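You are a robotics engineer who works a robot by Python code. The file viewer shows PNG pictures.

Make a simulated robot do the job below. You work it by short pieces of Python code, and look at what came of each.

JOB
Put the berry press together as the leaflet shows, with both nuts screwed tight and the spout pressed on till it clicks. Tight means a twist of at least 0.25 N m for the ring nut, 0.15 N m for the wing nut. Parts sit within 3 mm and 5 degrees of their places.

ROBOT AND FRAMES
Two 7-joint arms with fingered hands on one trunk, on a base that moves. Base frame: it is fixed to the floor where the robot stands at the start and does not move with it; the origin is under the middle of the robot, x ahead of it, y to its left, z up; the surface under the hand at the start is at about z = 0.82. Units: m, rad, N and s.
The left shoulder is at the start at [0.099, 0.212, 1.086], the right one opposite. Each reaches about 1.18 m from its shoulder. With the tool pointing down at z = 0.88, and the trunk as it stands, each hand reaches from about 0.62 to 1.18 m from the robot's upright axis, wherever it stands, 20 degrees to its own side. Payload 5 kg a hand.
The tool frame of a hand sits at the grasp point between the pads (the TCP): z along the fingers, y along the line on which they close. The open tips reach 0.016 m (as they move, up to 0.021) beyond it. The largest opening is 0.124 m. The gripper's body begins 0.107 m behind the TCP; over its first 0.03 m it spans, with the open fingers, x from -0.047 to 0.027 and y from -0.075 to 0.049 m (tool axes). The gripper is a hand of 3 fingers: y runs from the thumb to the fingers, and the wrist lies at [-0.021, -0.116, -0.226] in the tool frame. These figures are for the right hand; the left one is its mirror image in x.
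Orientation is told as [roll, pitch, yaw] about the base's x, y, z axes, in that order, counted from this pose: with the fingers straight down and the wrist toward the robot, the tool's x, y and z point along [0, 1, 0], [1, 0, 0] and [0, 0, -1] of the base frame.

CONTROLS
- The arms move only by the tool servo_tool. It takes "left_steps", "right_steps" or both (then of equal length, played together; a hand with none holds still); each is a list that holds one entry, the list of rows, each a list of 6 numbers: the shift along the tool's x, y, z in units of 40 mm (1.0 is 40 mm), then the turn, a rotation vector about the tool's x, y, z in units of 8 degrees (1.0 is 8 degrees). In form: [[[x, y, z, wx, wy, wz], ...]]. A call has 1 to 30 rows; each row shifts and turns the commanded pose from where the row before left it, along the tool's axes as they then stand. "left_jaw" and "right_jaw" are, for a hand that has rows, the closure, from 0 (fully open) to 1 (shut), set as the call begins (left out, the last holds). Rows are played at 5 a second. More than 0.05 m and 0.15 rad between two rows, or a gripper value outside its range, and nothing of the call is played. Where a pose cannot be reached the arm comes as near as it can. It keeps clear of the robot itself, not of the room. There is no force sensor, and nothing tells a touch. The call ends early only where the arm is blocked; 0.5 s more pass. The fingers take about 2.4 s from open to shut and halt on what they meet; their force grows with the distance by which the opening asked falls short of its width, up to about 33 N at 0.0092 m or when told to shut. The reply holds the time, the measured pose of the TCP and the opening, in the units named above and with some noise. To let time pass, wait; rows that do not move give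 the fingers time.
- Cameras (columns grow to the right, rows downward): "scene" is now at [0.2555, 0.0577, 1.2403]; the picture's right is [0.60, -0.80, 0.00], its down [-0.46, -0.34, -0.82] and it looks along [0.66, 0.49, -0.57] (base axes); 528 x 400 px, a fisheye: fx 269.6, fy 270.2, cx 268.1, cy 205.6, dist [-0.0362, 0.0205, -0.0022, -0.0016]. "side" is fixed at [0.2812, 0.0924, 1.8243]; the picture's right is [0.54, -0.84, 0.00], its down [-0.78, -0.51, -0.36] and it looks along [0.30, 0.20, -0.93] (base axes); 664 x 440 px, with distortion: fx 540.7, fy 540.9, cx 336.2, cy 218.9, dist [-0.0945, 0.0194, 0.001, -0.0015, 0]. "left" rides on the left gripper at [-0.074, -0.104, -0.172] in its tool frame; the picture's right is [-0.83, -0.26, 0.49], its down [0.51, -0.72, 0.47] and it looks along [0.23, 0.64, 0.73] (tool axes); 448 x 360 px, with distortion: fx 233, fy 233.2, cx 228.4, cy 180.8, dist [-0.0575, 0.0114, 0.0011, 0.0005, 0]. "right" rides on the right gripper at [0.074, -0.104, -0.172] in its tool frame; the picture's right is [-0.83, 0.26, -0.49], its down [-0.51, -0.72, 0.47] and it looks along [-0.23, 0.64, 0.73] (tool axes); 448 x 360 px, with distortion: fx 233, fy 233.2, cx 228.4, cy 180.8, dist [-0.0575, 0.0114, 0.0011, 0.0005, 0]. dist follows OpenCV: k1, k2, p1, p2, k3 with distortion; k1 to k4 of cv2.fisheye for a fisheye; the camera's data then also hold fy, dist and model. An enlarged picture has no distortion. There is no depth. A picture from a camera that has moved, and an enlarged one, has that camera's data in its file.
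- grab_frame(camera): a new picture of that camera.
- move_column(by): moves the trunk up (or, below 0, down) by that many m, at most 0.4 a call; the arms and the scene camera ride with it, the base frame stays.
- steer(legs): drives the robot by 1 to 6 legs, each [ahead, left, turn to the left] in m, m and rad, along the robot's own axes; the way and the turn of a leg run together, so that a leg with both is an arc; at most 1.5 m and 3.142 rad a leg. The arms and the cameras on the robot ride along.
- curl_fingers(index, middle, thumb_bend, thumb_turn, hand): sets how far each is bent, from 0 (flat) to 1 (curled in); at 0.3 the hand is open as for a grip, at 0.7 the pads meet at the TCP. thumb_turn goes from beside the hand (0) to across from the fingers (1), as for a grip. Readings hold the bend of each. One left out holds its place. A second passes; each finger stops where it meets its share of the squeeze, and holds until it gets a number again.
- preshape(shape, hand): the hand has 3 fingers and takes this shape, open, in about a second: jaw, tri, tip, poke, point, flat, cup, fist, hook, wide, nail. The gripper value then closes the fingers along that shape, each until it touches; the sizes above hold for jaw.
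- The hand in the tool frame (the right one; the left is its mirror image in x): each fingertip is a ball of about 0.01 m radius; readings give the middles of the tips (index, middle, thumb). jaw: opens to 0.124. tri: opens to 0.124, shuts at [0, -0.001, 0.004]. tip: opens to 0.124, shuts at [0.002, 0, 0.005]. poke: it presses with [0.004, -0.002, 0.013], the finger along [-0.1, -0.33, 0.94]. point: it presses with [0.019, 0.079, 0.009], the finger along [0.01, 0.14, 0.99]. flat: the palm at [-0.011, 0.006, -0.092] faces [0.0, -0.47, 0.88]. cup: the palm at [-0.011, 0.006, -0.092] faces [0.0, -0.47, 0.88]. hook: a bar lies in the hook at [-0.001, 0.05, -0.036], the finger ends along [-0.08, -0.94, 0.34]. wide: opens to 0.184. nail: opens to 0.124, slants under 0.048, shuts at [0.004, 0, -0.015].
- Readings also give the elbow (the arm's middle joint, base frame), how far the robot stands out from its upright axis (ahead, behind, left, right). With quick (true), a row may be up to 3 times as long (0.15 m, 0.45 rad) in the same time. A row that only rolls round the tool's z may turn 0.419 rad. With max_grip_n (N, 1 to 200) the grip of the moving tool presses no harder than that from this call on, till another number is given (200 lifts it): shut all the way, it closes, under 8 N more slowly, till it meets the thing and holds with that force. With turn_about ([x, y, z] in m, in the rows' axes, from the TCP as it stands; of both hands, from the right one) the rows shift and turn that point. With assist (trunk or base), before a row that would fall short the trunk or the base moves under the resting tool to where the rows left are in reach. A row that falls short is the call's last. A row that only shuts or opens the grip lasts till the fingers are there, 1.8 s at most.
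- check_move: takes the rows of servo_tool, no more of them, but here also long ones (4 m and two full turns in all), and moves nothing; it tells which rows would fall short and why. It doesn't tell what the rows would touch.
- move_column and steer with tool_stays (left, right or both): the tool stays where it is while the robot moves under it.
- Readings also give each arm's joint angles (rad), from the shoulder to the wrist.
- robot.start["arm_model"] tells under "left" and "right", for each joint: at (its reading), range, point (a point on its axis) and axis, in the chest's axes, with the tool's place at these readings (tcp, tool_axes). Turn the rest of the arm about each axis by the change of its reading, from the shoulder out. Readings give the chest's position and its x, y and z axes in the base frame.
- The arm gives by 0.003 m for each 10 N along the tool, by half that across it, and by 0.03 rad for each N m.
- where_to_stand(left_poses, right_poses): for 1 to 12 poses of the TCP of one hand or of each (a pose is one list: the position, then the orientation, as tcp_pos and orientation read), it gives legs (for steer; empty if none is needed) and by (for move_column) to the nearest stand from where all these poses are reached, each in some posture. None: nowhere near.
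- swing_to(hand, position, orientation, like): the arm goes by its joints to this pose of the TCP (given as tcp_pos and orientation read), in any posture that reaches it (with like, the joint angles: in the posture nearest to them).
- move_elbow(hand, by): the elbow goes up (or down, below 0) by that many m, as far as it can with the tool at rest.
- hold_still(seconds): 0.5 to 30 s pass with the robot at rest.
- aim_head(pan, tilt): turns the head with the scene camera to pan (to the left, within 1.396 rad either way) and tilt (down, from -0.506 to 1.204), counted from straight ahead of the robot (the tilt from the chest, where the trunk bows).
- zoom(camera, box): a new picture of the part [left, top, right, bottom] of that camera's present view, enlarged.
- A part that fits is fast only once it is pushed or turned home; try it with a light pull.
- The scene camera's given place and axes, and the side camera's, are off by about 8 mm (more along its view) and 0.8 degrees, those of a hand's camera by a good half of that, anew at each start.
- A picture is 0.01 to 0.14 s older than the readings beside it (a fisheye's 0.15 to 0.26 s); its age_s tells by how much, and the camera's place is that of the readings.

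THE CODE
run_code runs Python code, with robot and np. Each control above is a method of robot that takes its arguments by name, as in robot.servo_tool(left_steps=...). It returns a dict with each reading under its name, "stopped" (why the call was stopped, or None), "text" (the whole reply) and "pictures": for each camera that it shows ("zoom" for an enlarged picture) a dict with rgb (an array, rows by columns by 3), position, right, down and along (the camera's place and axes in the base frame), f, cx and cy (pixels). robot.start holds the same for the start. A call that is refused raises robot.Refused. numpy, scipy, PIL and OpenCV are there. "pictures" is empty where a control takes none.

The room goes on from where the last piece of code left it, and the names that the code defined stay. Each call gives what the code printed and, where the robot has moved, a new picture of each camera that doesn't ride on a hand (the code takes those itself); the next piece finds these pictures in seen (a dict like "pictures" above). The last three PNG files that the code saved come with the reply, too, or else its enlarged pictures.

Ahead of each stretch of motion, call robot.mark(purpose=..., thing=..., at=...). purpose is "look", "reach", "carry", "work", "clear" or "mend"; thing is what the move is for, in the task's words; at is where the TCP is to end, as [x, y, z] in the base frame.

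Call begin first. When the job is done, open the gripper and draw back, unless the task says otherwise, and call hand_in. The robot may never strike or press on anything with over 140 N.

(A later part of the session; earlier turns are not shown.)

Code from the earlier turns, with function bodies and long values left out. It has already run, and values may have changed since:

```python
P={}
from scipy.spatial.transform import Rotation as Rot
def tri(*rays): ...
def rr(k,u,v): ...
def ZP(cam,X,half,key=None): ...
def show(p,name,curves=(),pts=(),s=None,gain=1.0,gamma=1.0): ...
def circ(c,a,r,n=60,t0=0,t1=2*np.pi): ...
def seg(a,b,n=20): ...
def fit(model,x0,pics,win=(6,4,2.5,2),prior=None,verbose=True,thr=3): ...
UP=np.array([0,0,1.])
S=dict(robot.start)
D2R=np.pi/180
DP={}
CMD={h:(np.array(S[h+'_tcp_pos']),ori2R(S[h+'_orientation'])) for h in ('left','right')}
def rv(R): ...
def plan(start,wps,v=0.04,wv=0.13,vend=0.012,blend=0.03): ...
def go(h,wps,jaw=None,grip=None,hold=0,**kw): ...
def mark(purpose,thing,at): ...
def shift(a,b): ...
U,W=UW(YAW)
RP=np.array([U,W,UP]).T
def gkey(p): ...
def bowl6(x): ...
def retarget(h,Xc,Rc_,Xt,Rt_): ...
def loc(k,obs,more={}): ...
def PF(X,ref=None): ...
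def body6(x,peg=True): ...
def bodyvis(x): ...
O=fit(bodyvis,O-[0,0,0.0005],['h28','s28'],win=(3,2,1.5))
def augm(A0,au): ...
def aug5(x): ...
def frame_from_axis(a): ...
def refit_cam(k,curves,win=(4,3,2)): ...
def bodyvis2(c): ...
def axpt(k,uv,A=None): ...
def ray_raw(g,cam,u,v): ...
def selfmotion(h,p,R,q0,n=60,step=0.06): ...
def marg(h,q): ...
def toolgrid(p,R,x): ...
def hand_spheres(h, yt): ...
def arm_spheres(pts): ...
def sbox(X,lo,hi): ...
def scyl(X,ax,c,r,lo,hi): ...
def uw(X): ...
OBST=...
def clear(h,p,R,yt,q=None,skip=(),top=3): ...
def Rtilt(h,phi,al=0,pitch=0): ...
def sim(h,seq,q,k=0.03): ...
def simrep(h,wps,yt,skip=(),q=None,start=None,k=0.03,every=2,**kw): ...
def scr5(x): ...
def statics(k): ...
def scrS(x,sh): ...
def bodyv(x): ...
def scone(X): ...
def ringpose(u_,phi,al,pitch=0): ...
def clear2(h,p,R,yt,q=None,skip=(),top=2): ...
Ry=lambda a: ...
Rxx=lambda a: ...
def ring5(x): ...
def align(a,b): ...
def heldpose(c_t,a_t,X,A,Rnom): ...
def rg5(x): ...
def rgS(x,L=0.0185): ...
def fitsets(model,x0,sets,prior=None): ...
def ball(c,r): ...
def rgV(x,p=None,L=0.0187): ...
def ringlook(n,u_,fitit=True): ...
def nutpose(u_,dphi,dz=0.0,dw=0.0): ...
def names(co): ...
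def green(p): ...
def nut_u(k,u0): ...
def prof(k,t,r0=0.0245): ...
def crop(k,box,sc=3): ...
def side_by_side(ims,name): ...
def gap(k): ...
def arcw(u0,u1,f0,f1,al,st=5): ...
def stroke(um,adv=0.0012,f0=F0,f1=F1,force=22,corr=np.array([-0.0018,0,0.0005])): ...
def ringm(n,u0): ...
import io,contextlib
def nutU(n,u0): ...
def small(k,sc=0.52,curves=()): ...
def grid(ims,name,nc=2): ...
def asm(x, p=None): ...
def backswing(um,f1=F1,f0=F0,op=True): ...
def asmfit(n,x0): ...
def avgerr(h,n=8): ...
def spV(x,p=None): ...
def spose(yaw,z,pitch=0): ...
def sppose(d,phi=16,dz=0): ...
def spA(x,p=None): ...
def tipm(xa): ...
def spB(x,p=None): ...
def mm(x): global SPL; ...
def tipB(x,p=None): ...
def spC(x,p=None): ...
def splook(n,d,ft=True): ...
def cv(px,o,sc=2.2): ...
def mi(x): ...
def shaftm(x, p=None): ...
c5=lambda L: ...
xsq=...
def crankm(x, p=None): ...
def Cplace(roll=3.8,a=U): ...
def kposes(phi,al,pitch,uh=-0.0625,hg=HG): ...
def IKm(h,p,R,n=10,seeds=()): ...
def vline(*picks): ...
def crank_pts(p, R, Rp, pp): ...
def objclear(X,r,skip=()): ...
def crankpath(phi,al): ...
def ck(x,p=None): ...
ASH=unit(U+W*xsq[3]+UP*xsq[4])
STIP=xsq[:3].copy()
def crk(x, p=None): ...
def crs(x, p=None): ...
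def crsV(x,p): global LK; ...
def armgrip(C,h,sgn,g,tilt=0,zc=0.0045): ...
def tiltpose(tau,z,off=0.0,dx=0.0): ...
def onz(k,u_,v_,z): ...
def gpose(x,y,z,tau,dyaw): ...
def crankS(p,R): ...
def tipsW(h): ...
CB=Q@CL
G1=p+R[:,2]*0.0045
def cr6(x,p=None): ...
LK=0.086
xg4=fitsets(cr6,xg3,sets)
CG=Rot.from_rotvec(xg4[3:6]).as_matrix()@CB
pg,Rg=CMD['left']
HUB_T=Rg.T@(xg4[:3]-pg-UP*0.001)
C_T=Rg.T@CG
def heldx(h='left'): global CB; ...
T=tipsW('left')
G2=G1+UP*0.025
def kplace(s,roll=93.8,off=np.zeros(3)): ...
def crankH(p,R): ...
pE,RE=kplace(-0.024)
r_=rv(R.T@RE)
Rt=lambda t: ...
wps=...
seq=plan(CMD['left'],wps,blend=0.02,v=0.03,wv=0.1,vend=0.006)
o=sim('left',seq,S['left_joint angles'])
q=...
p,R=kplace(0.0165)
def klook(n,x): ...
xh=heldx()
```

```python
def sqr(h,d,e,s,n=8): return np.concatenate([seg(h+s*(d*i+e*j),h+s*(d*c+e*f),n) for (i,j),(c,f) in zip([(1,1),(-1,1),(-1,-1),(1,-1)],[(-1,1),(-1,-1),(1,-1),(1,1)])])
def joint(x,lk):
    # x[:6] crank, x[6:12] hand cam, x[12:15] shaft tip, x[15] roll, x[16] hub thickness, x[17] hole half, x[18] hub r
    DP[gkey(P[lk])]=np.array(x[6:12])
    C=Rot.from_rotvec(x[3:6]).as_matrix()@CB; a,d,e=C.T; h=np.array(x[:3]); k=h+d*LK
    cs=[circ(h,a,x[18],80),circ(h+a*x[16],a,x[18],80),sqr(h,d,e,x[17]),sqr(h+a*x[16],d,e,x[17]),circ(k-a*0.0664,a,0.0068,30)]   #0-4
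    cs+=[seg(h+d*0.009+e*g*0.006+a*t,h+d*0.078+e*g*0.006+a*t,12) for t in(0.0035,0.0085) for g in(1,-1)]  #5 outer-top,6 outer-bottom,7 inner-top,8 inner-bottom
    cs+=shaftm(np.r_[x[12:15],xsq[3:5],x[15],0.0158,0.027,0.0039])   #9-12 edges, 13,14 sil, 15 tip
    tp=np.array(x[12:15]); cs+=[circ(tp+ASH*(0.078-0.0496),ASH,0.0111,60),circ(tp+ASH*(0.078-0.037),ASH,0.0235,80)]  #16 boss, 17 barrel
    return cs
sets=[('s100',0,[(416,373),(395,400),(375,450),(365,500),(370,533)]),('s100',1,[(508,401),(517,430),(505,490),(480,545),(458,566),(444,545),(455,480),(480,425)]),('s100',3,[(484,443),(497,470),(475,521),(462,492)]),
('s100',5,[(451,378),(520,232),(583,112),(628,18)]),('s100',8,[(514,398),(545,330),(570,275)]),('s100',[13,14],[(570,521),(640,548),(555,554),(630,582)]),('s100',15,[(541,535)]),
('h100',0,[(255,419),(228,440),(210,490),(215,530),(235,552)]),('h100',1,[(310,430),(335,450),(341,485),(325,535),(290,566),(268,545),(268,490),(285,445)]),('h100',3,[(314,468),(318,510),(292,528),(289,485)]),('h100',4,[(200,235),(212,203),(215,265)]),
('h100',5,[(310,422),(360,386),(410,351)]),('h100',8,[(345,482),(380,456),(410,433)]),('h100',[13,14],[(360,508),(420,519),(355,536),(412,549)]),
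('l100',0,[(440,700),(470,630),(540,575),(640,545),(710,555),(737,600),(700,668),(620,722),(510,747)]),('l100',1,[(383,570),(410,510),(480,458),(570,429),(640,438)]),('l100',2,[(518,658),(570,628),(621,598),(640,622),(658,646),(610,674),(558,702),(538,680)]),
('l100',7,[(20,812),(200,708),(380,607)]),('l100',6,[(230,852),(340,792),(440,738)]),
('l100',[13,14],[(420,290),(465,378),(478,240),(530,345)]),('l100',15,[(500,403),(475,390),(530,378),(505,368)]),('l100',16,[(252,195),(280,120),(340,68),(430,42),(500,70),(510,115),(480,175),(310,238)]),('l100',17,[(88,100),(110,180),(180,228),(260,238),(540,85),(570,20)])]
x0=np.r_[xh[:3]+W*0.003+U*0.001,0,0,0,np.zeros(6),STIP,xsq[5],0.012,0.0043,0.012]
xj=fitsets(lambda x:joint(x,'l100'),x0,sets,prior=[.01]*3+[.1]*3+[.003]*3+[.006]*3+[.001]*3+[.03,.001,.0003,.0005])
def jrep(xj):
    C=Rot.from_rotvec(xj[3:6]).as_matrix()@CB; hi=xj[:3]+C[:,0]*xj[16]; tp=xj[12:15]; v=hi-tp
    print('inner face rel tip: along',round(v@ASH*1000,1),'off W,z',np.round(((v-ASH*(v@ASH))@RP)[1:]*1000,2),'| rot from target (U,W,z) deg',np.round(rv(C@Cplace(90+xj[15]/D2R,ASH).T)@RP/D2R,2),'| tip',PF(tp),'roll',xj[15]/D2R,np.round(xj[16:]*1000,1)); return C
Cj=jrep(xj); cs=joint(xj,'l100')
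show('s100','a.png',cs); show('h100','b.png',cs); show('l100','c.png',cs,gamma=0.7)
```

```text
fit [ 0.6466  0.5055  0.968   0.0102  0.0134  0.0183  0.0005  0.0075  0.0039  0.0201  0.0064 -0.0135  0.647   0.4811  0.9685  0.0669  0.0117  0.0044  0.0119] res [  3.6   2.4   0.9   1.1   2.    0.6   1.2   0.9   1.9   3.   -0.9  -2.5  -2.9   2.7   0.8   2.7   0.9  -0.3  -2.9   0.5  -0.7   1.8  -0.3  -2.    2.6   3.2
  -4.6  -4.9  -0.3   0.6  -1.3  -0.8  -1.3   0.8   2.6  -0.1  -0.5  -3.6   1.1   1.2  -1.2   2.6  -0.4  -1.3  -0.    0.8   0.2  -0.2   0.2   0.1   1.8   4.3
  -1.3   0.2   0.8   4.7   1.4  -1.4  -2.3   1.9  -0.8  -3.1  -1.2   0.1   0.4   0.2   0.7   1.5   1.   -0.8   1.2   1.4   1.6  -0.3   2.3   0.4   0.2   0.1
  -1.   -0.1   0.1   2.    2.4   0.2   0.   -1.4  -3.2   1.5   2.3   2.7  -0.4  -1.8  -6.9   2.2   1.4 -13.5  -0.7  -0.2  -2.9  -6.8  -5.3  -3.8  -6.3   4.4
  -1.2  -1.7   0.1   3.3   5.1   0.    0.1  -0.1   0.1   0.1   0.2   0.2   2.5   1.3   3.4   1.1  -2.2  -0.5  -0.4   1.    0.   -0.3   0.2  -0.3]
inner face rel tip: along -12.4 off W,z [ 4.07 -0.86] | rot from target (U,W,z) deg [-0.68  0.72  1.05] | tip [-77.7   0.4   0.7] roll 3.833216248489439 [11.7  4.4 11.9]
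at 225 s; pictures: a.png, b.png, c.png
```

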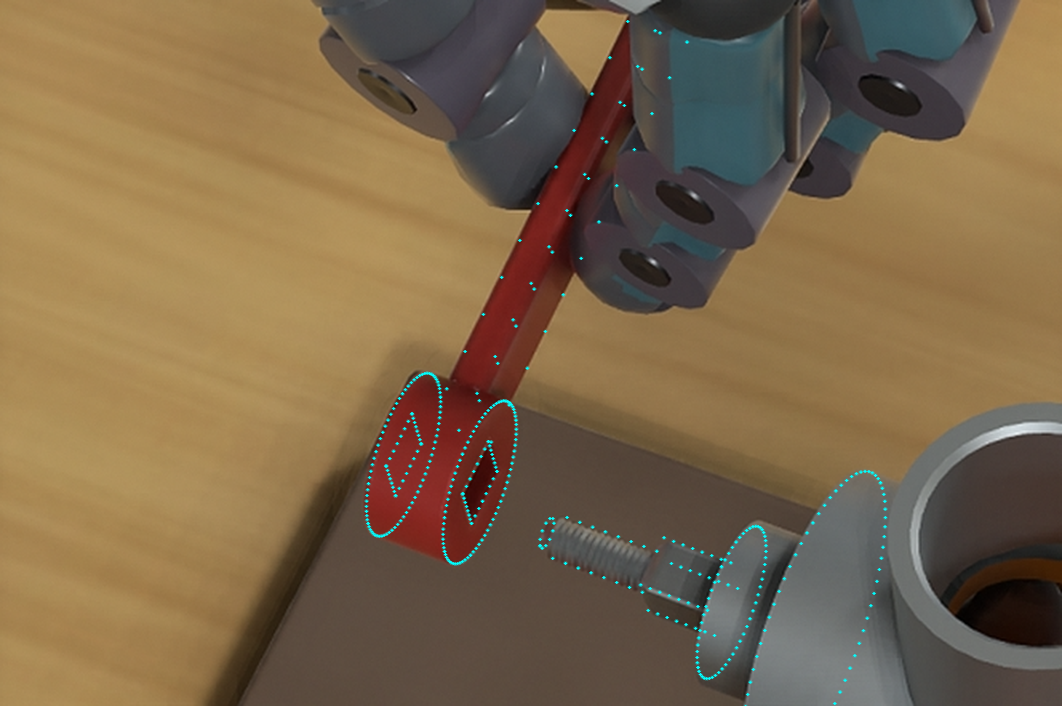

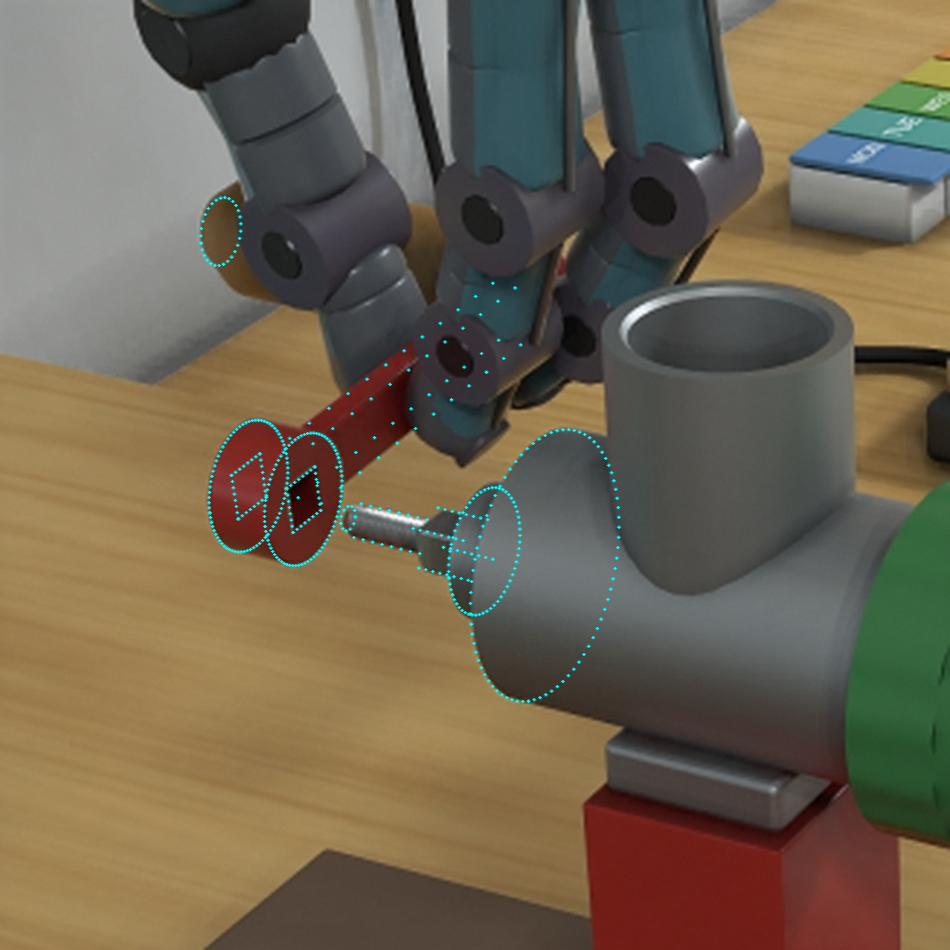

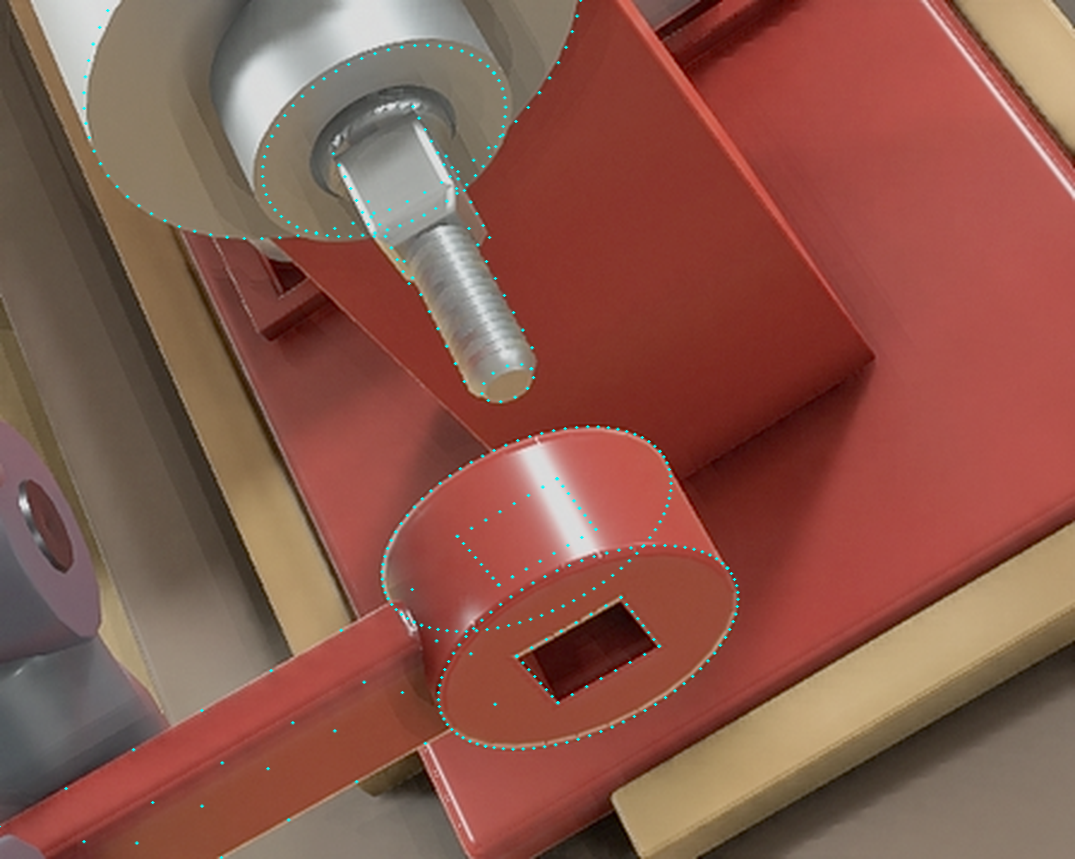

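```python
kn=tri(rr('s100',685,203),rr('h100',482,220)); print('index knuckle near face',PF(kn[0]),kn[1])
STIP=xj[12:15].copy(); HTH=xj[16]
Ct=Cplace(93.8,ASH); hi=xj[:3]+Cj[:,0]*HTH
w1=retarget('left',hi,Cj,STIP-ASH*0.004,Ct); w2=(w1[0]+ASH*0.0155,w1[1])
p,R=CMD['left']; HUB_T=R.T@(xj[:3]-p); C_T=R.T@Cj
mark('carry','crank',w2[0])
go('left',[w1],hold=3,v=0.006,vend=0.004)
def heldx(h='left'):
    global CB
    p,R=CMD[h]; CB=R@C_T; return np.r_[p+R@HUB_T,0,0,0]
DPL=xj[6:12].copy()
def jvis(x,p):
    cs=joint(x,LKEY); cam=p['cam']
    if cam=='side': return [cs[i] for i in (1,5,8,13,14)]
    if cam=='scene': return [cs[i] for i in (1,5,8,13,14)]
    return [cs[i] for i in (0,2,6,7,13,14)]+[cs[16]]
def klook(n):
    global LKEY
    ZP('side',O-U*0.08+W*0.015,0.04,'s%d'%n); ZP('scene',O-U*0.06+W*0.02,0.07,'h%d'%n)
    with contextlib.redirect_stdout(io.StringIO()): refit_cam('h%d'%n,statics(0)[5:])
    ZP('left',O-U*0.072,0.033,'l%d'%n); LKEY='l%d'%n
    x=np.r_[heldx(),DPL,STIP,xj[15:]]; cs=joint(x,LKEY)
    show('s%d'%n,'a.png',cs); show('h%d'%n,'b.png',cs); show('l%d'%n,'c.png',cs,gamma=0.7); return x
xk1=klook(101)
```

```text
index knuckle near face [-64.6  30.8  46.6] [0.0, 0.0]
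left t 226.0 tcp [0.6962 0.4961 0.98  ] err mm [1.8 0.2 1.2] rot deg [-0.03 -0.21 -0.19] w 0.0 q [0.026, 1.972, 0.539, 1.525, 2.515, -1.253, -1.407] elbow [0.2394, 0.6435, 1.2344] chest [0.0827, 0.0004, 1.0954] [-0.0034, -0.0049, 0.0] stopped None
at 226 s; pictures: scene, side, a.png, b.png, c.png
```

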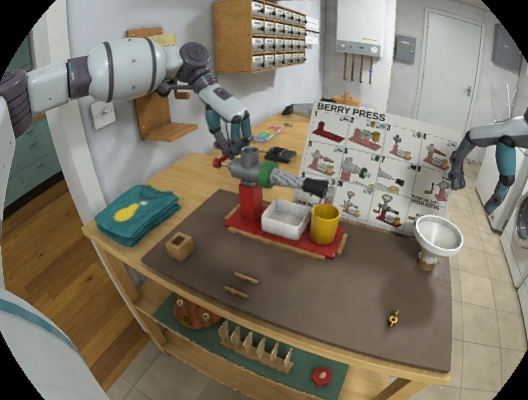

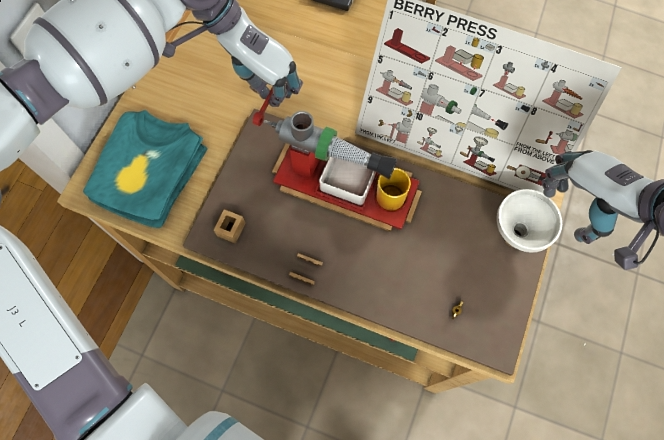

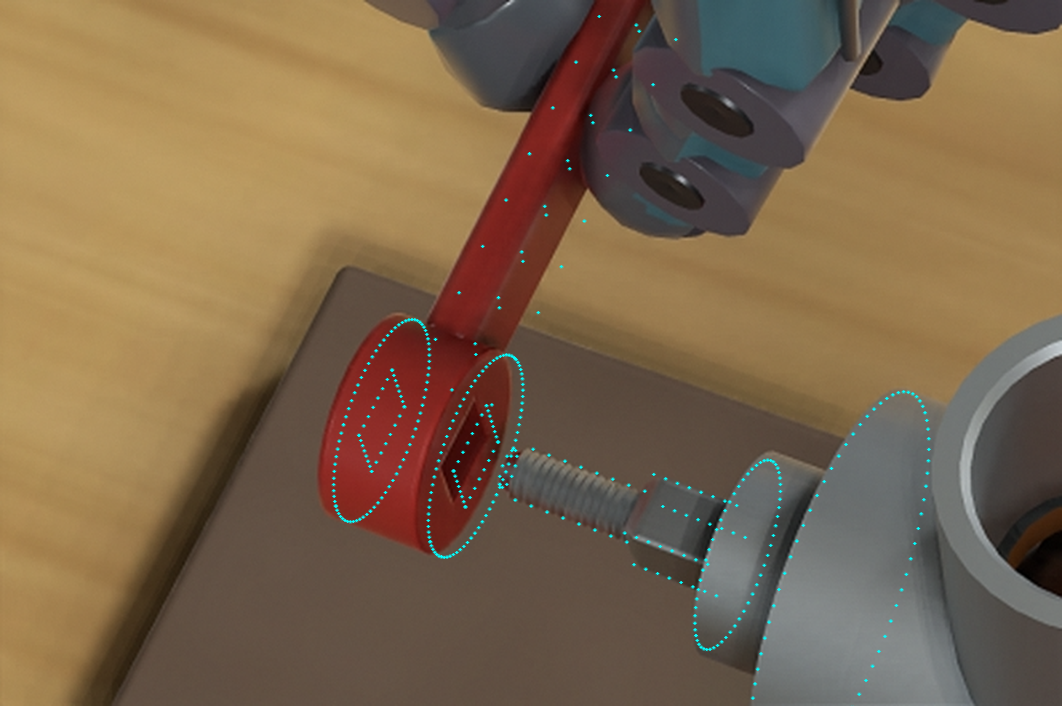

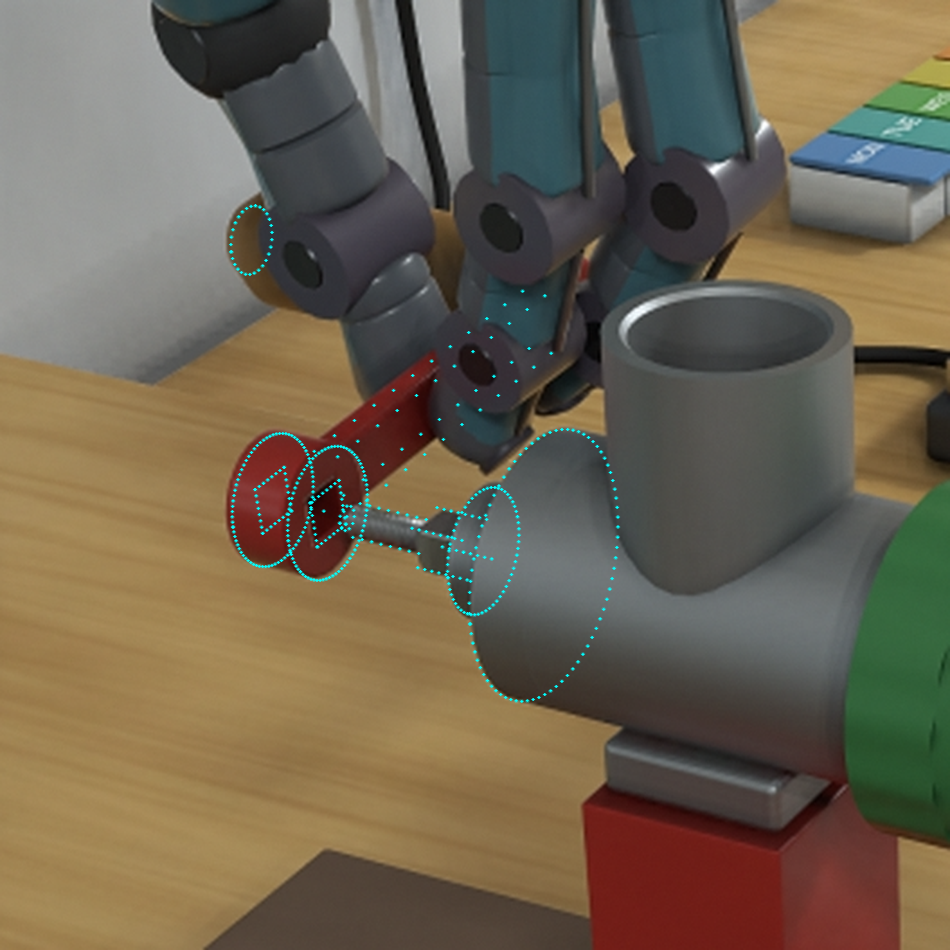

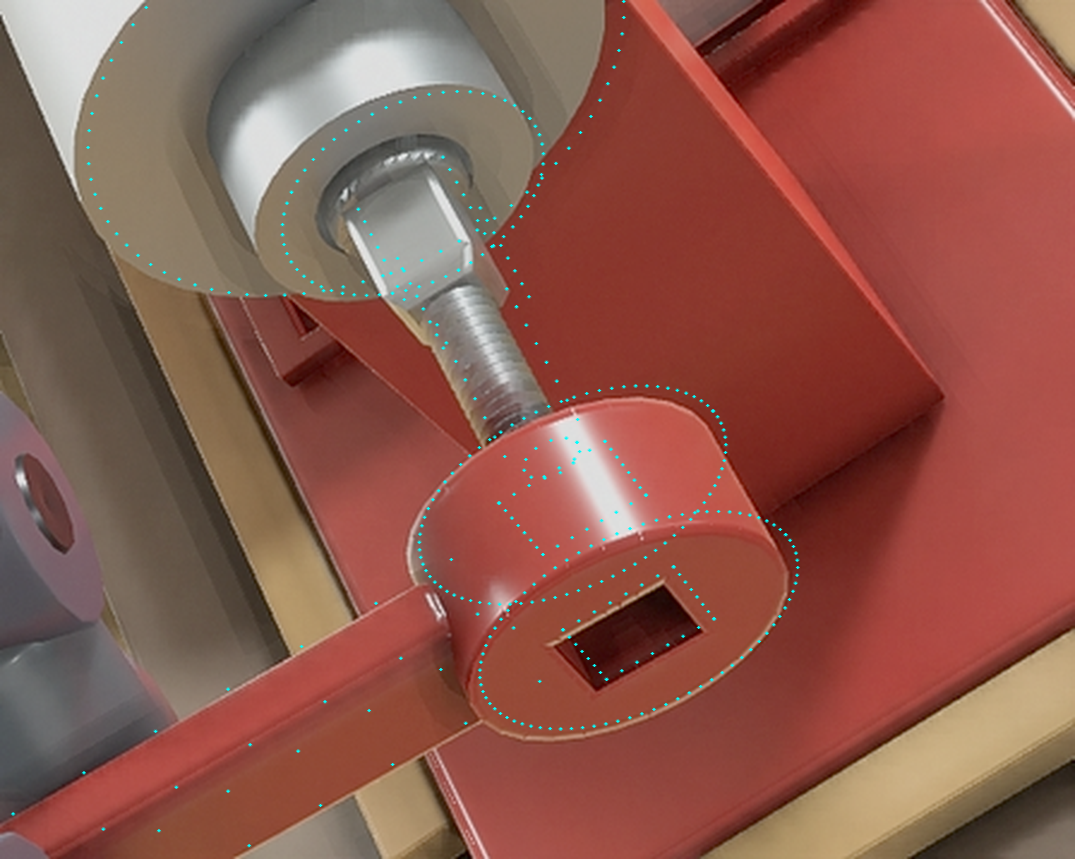

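```python
def jfit(x,n,shift=np.zeros(3),win=(8,6,4,3,2)):
    x=x.copy(); x[:3]+=shift; idx=[0,1,2,3,4,5,6,7,8,12,13,14]; 
    def m(y,p):
        z=x.copy(); z[idx]=y; return jvis(z,p)
    pri=np.array([.003]*3+[.01]*3+[.003]*3+[.0006]*3)
    y=fit(m,x[idx],['s%d'%n,'h%d'%n,'l%d'%n],win=win,prior=pri); x[idx]=y
    C=jrep(x); cs=joint(x,LKEY)
    show('s%d'%n,'a.png',cs); show('h%d'%n,'b.png',cs); show('l%d'%n,'c.png',cs,gamma=0.7); return x,C
x_=xk1.copy(); x_[6]+=0.0012
xk2,Ck2=jfit(x_,101,-U*0.0015)
```

```text
fit [ 0.644   0.4981  0.9685 -0.0063 -0.0032 -0.0006  0.0022  0.008   0.0052  0.6472  0.481   0.9681] med res 0.46 n 392
inner face rel tip: along -5.7 off W,z [-0.19  0.27] | rot from target (U,W,z) deg [ 0.08 -0.39 -0.03] | tip [-77.6   0.5   0.4] roll 3.833216248489439 [11.7  4.4 11.9]
at 226 s; pictures: a.png, b.png, c.png
```

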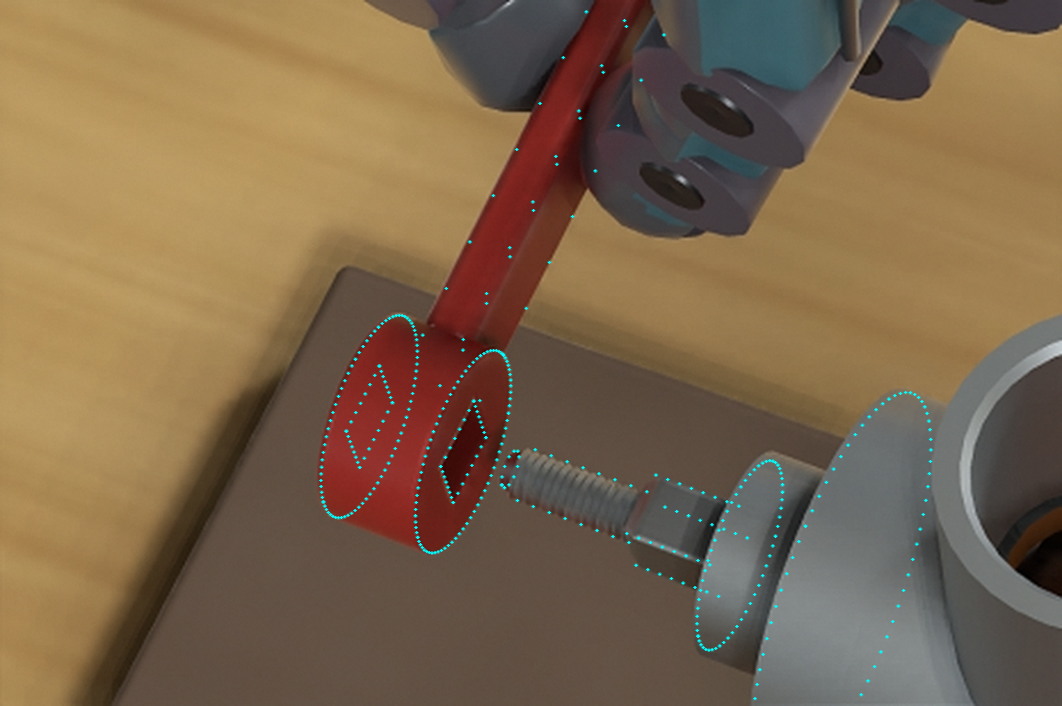

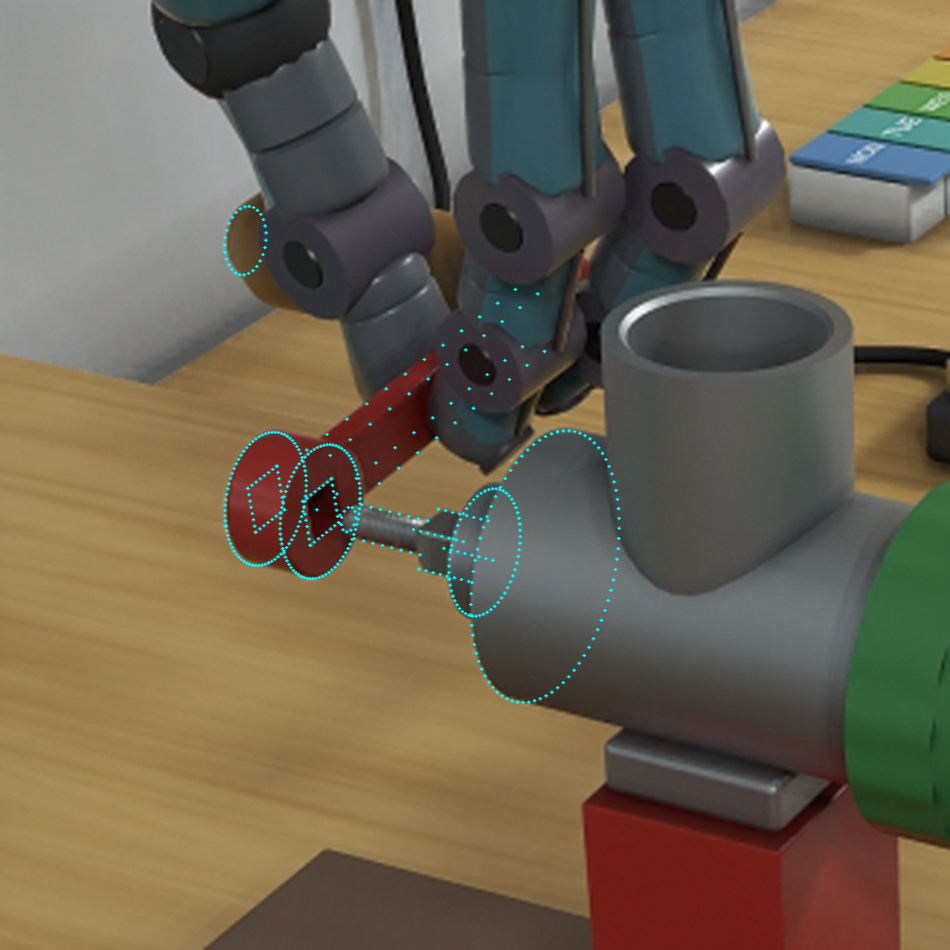

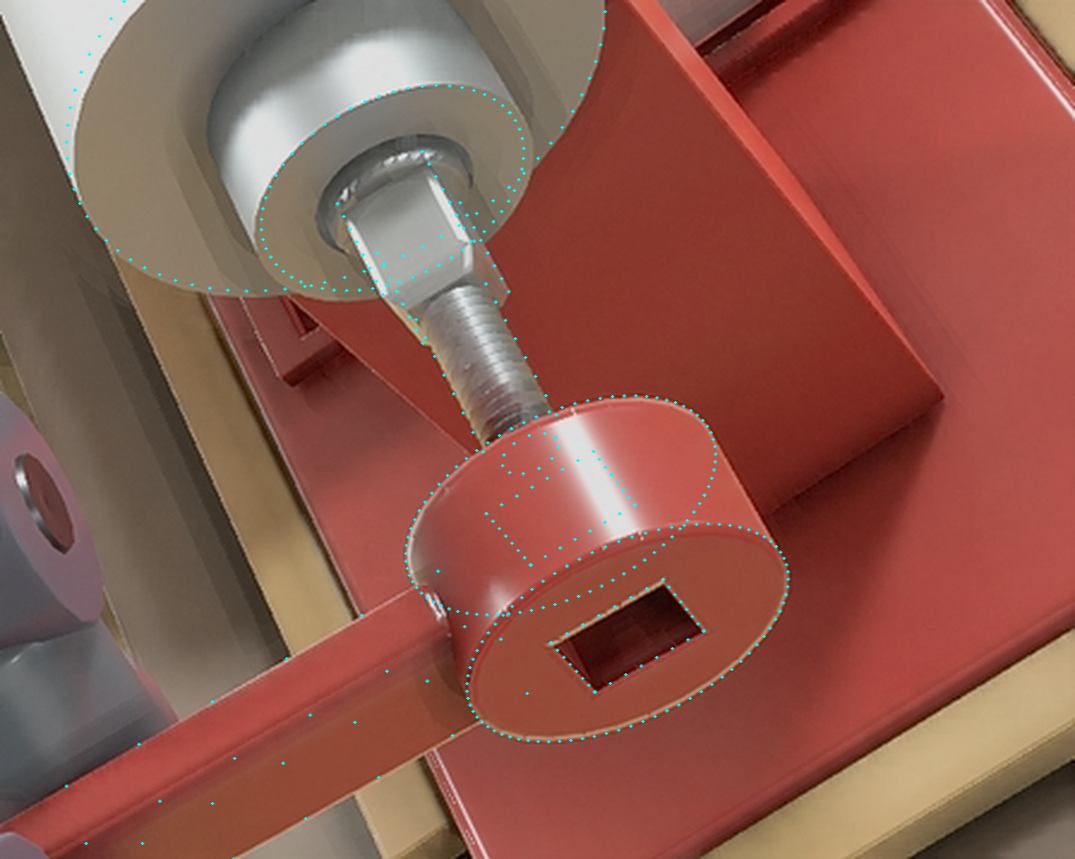

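```python
p,R=CMD['left']; HUB_T=R.T@(xk2[:3]-p); C_T=R.T@Ck2; DPL=xk2[6:12].copy(); STIP=xk2[12:15].copy()
p2=p+ASH*0.019-UP*0.0002
mark('carry','crank',p2)
go('left',[(p2,R)],hold=3,v=0.005,vend=0.004)
xk3=klook(102); xk3,Ck3=jfit(xk3,102)
```

```text
left t 227.5 tcp [0.6972 0.4771 0.9791] err mm [-0.5 -0.1  0.7] rot deg [-0.03 -0.21 -0.19] w 0.0 q [0.026, 1.995, 0.525, 1.552, 2.531, -1.216, -1.393] elbow [0.2482, 0.6406, 1.2442] chest [0.0834, 0.0007, 1.0972] [-0.0034, -0.0049, 0.0] stopped None
fit [ 0.647   0.4788  0.9679  0.0006 -0.0074  0.0033  0.0018  0.0081  0.0047  0.6468  0.4809  0.9683] med res 0.41 n 356
inner face rel tip: along 13.8 off W,z [-0.08 -0.31] | rot from target (U,W,z) deg [ 0.5  -0.44  0.15] | tip [-77.6   0.1   0.6] roll 3.833216248489439 [11.7  4.4 11.9]
at 228 s; pictures: scene, side, a.png, b.png, c.png
```

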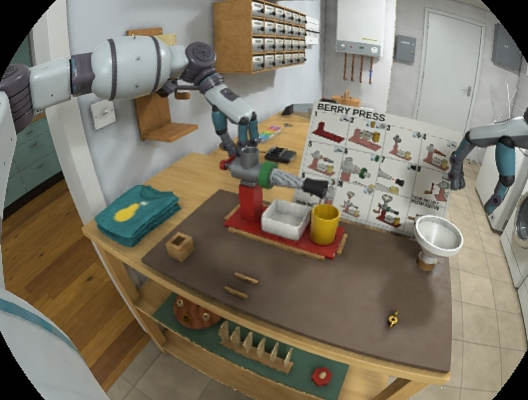

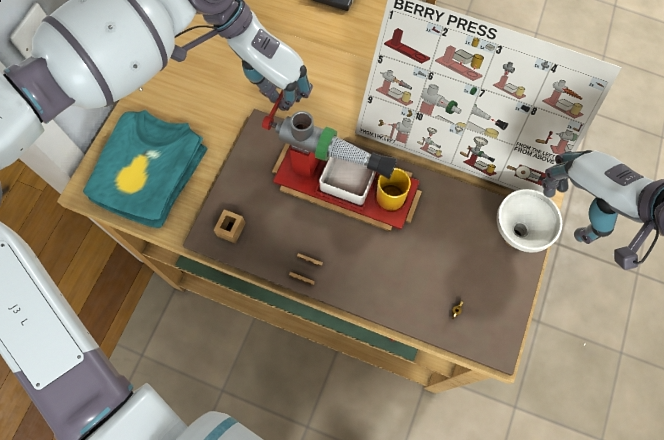

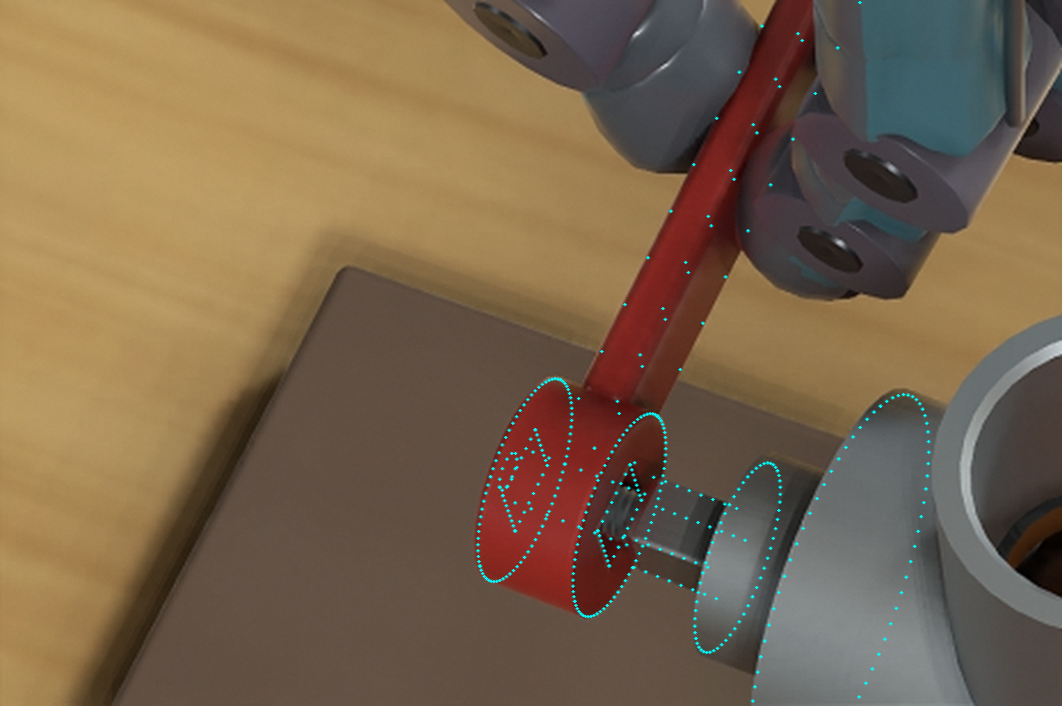

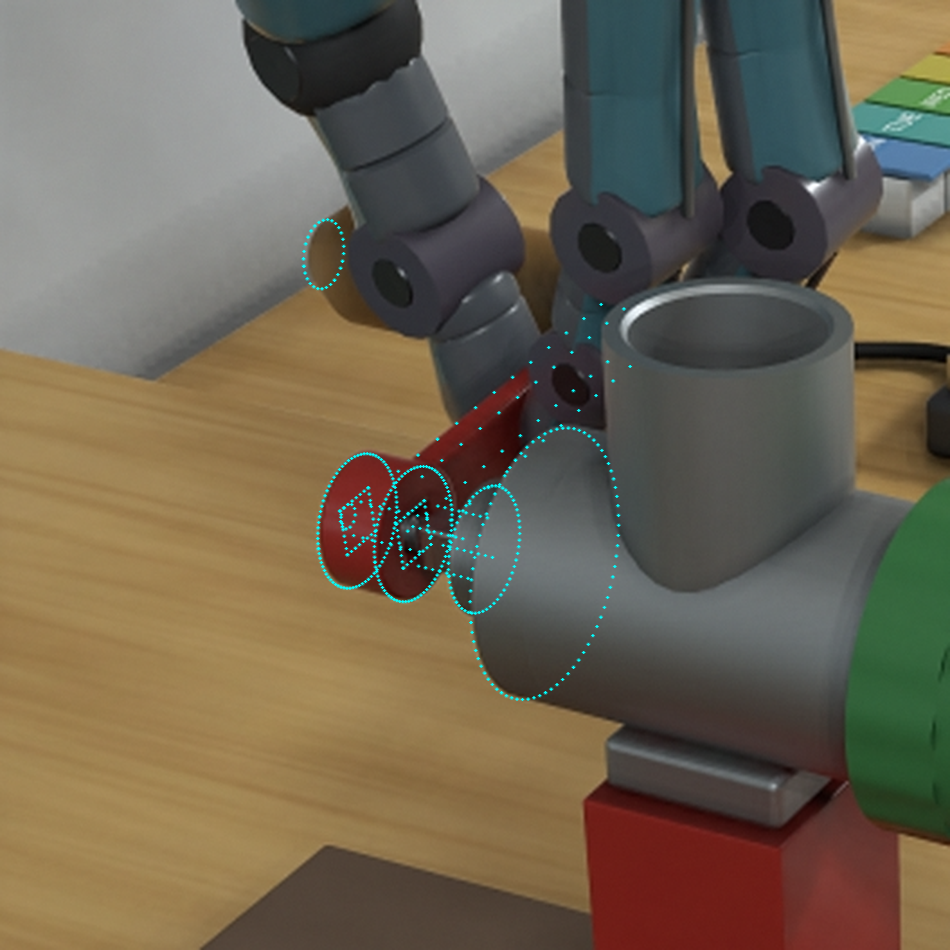

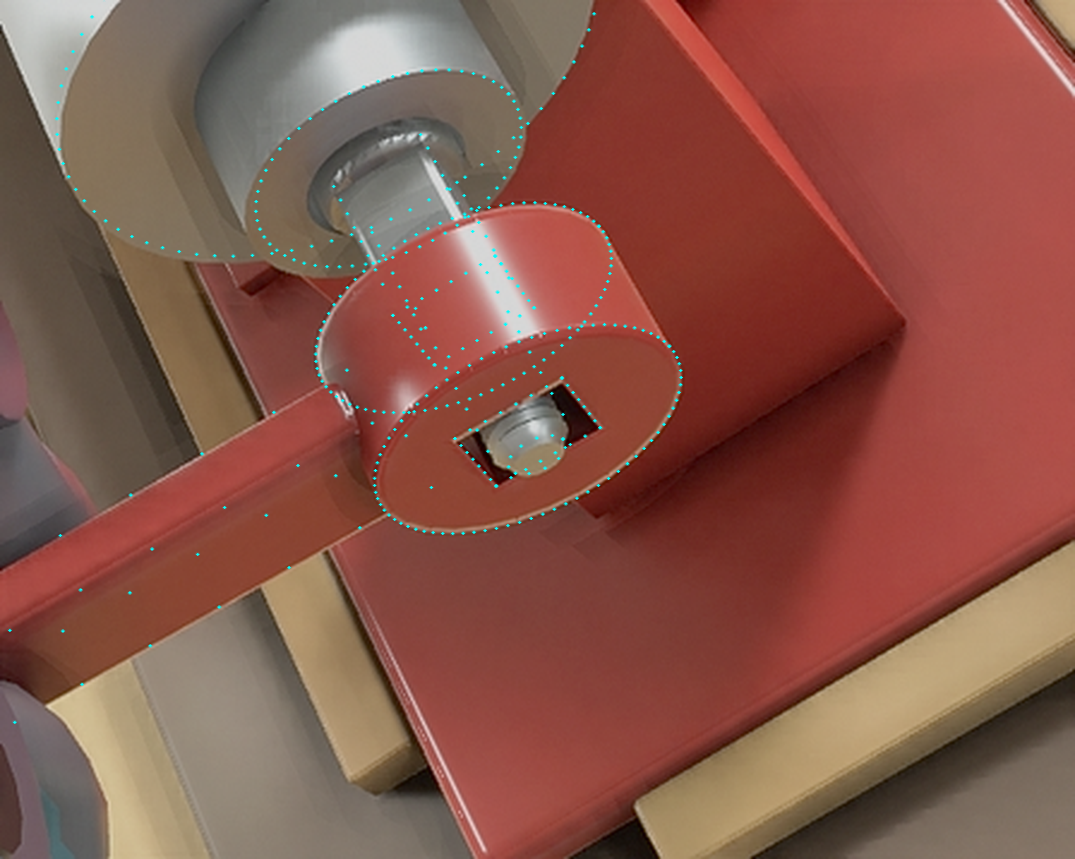

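```python
p,R=CMD['left']; HUB_T=R.T@(xk3[:3]-p); C_T=R.T@Ck3; DPL=xk3[6:12].copy()
p2=p+ASH*0.006+UP*0.0002
mark('work','crank',p2)
go('left',[(p2,R)],hold=3,v=0.003,vend=0.003)
xk4=klook(103); xk4,Ck4=jfit(xk4,103); print(S['left_fingertips'])
```

```text
left t 228.8 tcp [0.7    0.4697 0.9813] err mm [ 1.3 -1.6  2.8] rot deg [-0.03 -0.21 -0.19] w 0.0 q [0.023, 2.002, 0.531, 1.56, 2.532, -1.206, -1.384] elbow [0.2509, 0.6382, 1.2469] chest [0.0834, 0.0006, 1.0973] [-0.0034, -0.0049, 0.0] stopped None
fit [ 0.6483  0.4714  0.9684  0.0002 -0.0014 -0.0005  0.0014  0.0078  0.0045  0.6464  0.4805  0.9688] med res 0.3 n 358
inner face rel tip: along 21.0 off W,z [ 0.32 -0.18] | rot from target (U,W,z) deg [ 0.58 -0.44  0.12] | tip [-77.3  -0.3   1.1] roll 3.833216248489439 [11.7  4.4 11.9]
[[-0.0092, 0.0067, 0.0056], [0.0148, 0.0077, 0.0047], [-0.0006, -0.0136, 0.003]]
at 229 s; pictures: scene, side, a.png, b.png, c.png
```

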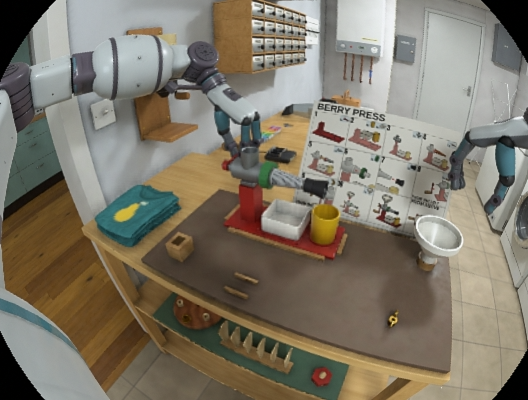

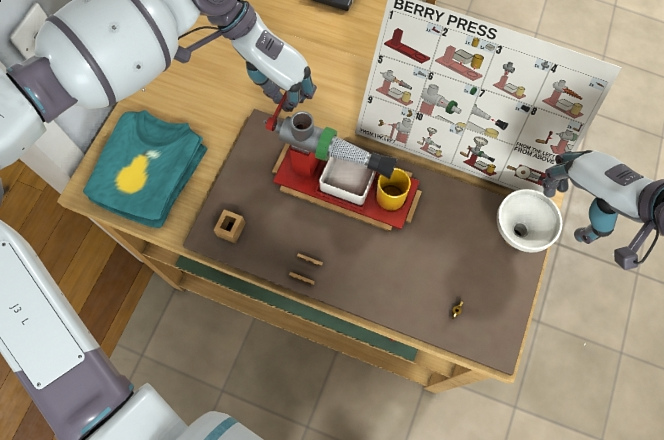

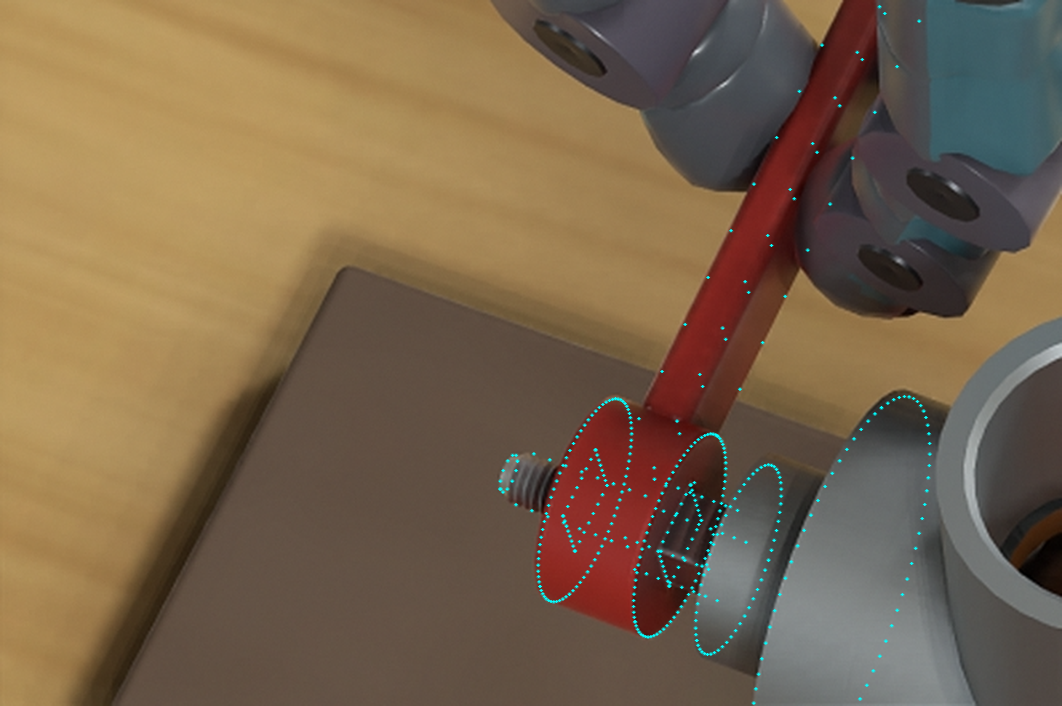

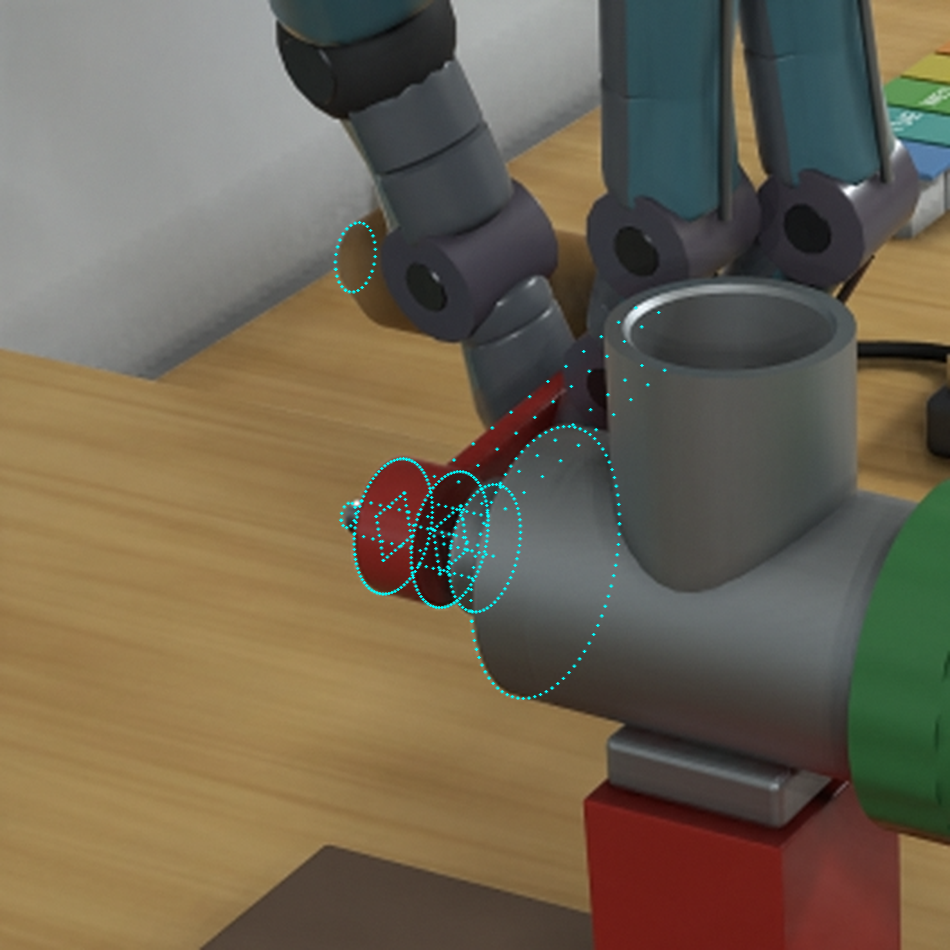

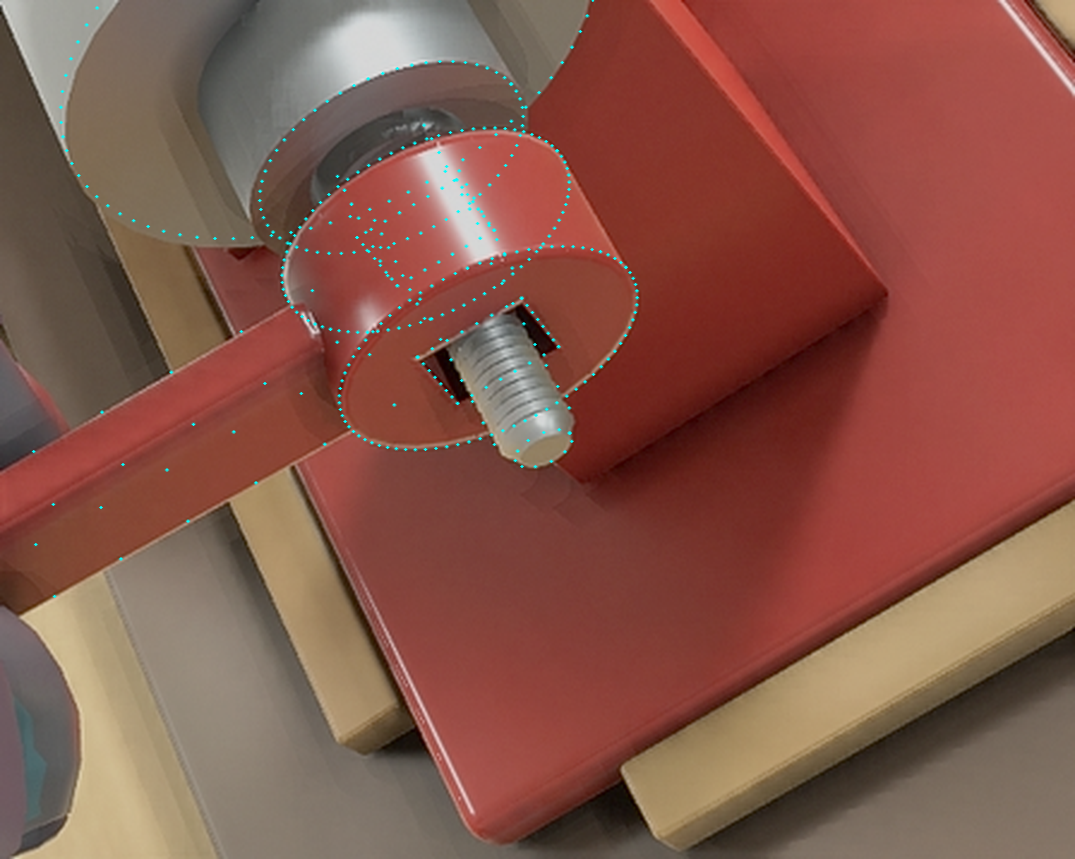

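```python
p,R=CMD['left']; HUB_T=R.T@(xk4[:3]-p); C_T=R.T@Ck4; DPL=xk4[6:12].copy(); STIP=xk4[12:15].copy()
p2=p+ASH*0.0068-UP*0.0004
mark('work','crank',p2)
go('left',[(p2,R)],hold=3,v=0.003,vend=0.003)
xk5=klook(104); xk5,Ck5=jfit(xk5,104); print(S['left_fingertips']); avgerr('left',1)
```

```text
left t 230.1 tcp [0.7007 0.4624 0.9791] err mm [ 0.8 -2.2  1.1] rot deg [-0.1  -0.16 -0.08] w 0.0 q [0.019, 2.007, 0.532, 1.571, 2.534, -1.194, -1.375] elbow [0.2502, 0.6387, 1.2471] chest [0.0834, 0.0006, 1.0973] [-0.0034, -0.0049, 0.0] stopped None
fit [ 0.65    0.4642  0.9686  0.0129 -0.0037 -0.0037 -0.0002  0.0065  0.0041  0.6482  0.4772  0.9666] med res 0.45 n 329
inner face rel tip: along 24.8 off W,z [-0.43  2.04] | rot from target (U,W,z) deg [ 0.93  0.25 -0.09] | tip [-73.7   0.8  -1.1] roll 3.833216248489439 [11.7  4.4 11.9]
[[-0.0092, 0.0067, 0.0056], [0.0148, 0.0077, 0.0047], [-0.0006, -0.0136, 0.003]]
err in press frame mm/deg [ 1.38  0.01  1.    0.16 -0.04 -0.19] sd [0. 0. 0. 0. 0. 0.]
at 230 s; pictures: scene, side, a.png, b.png, c.png
```

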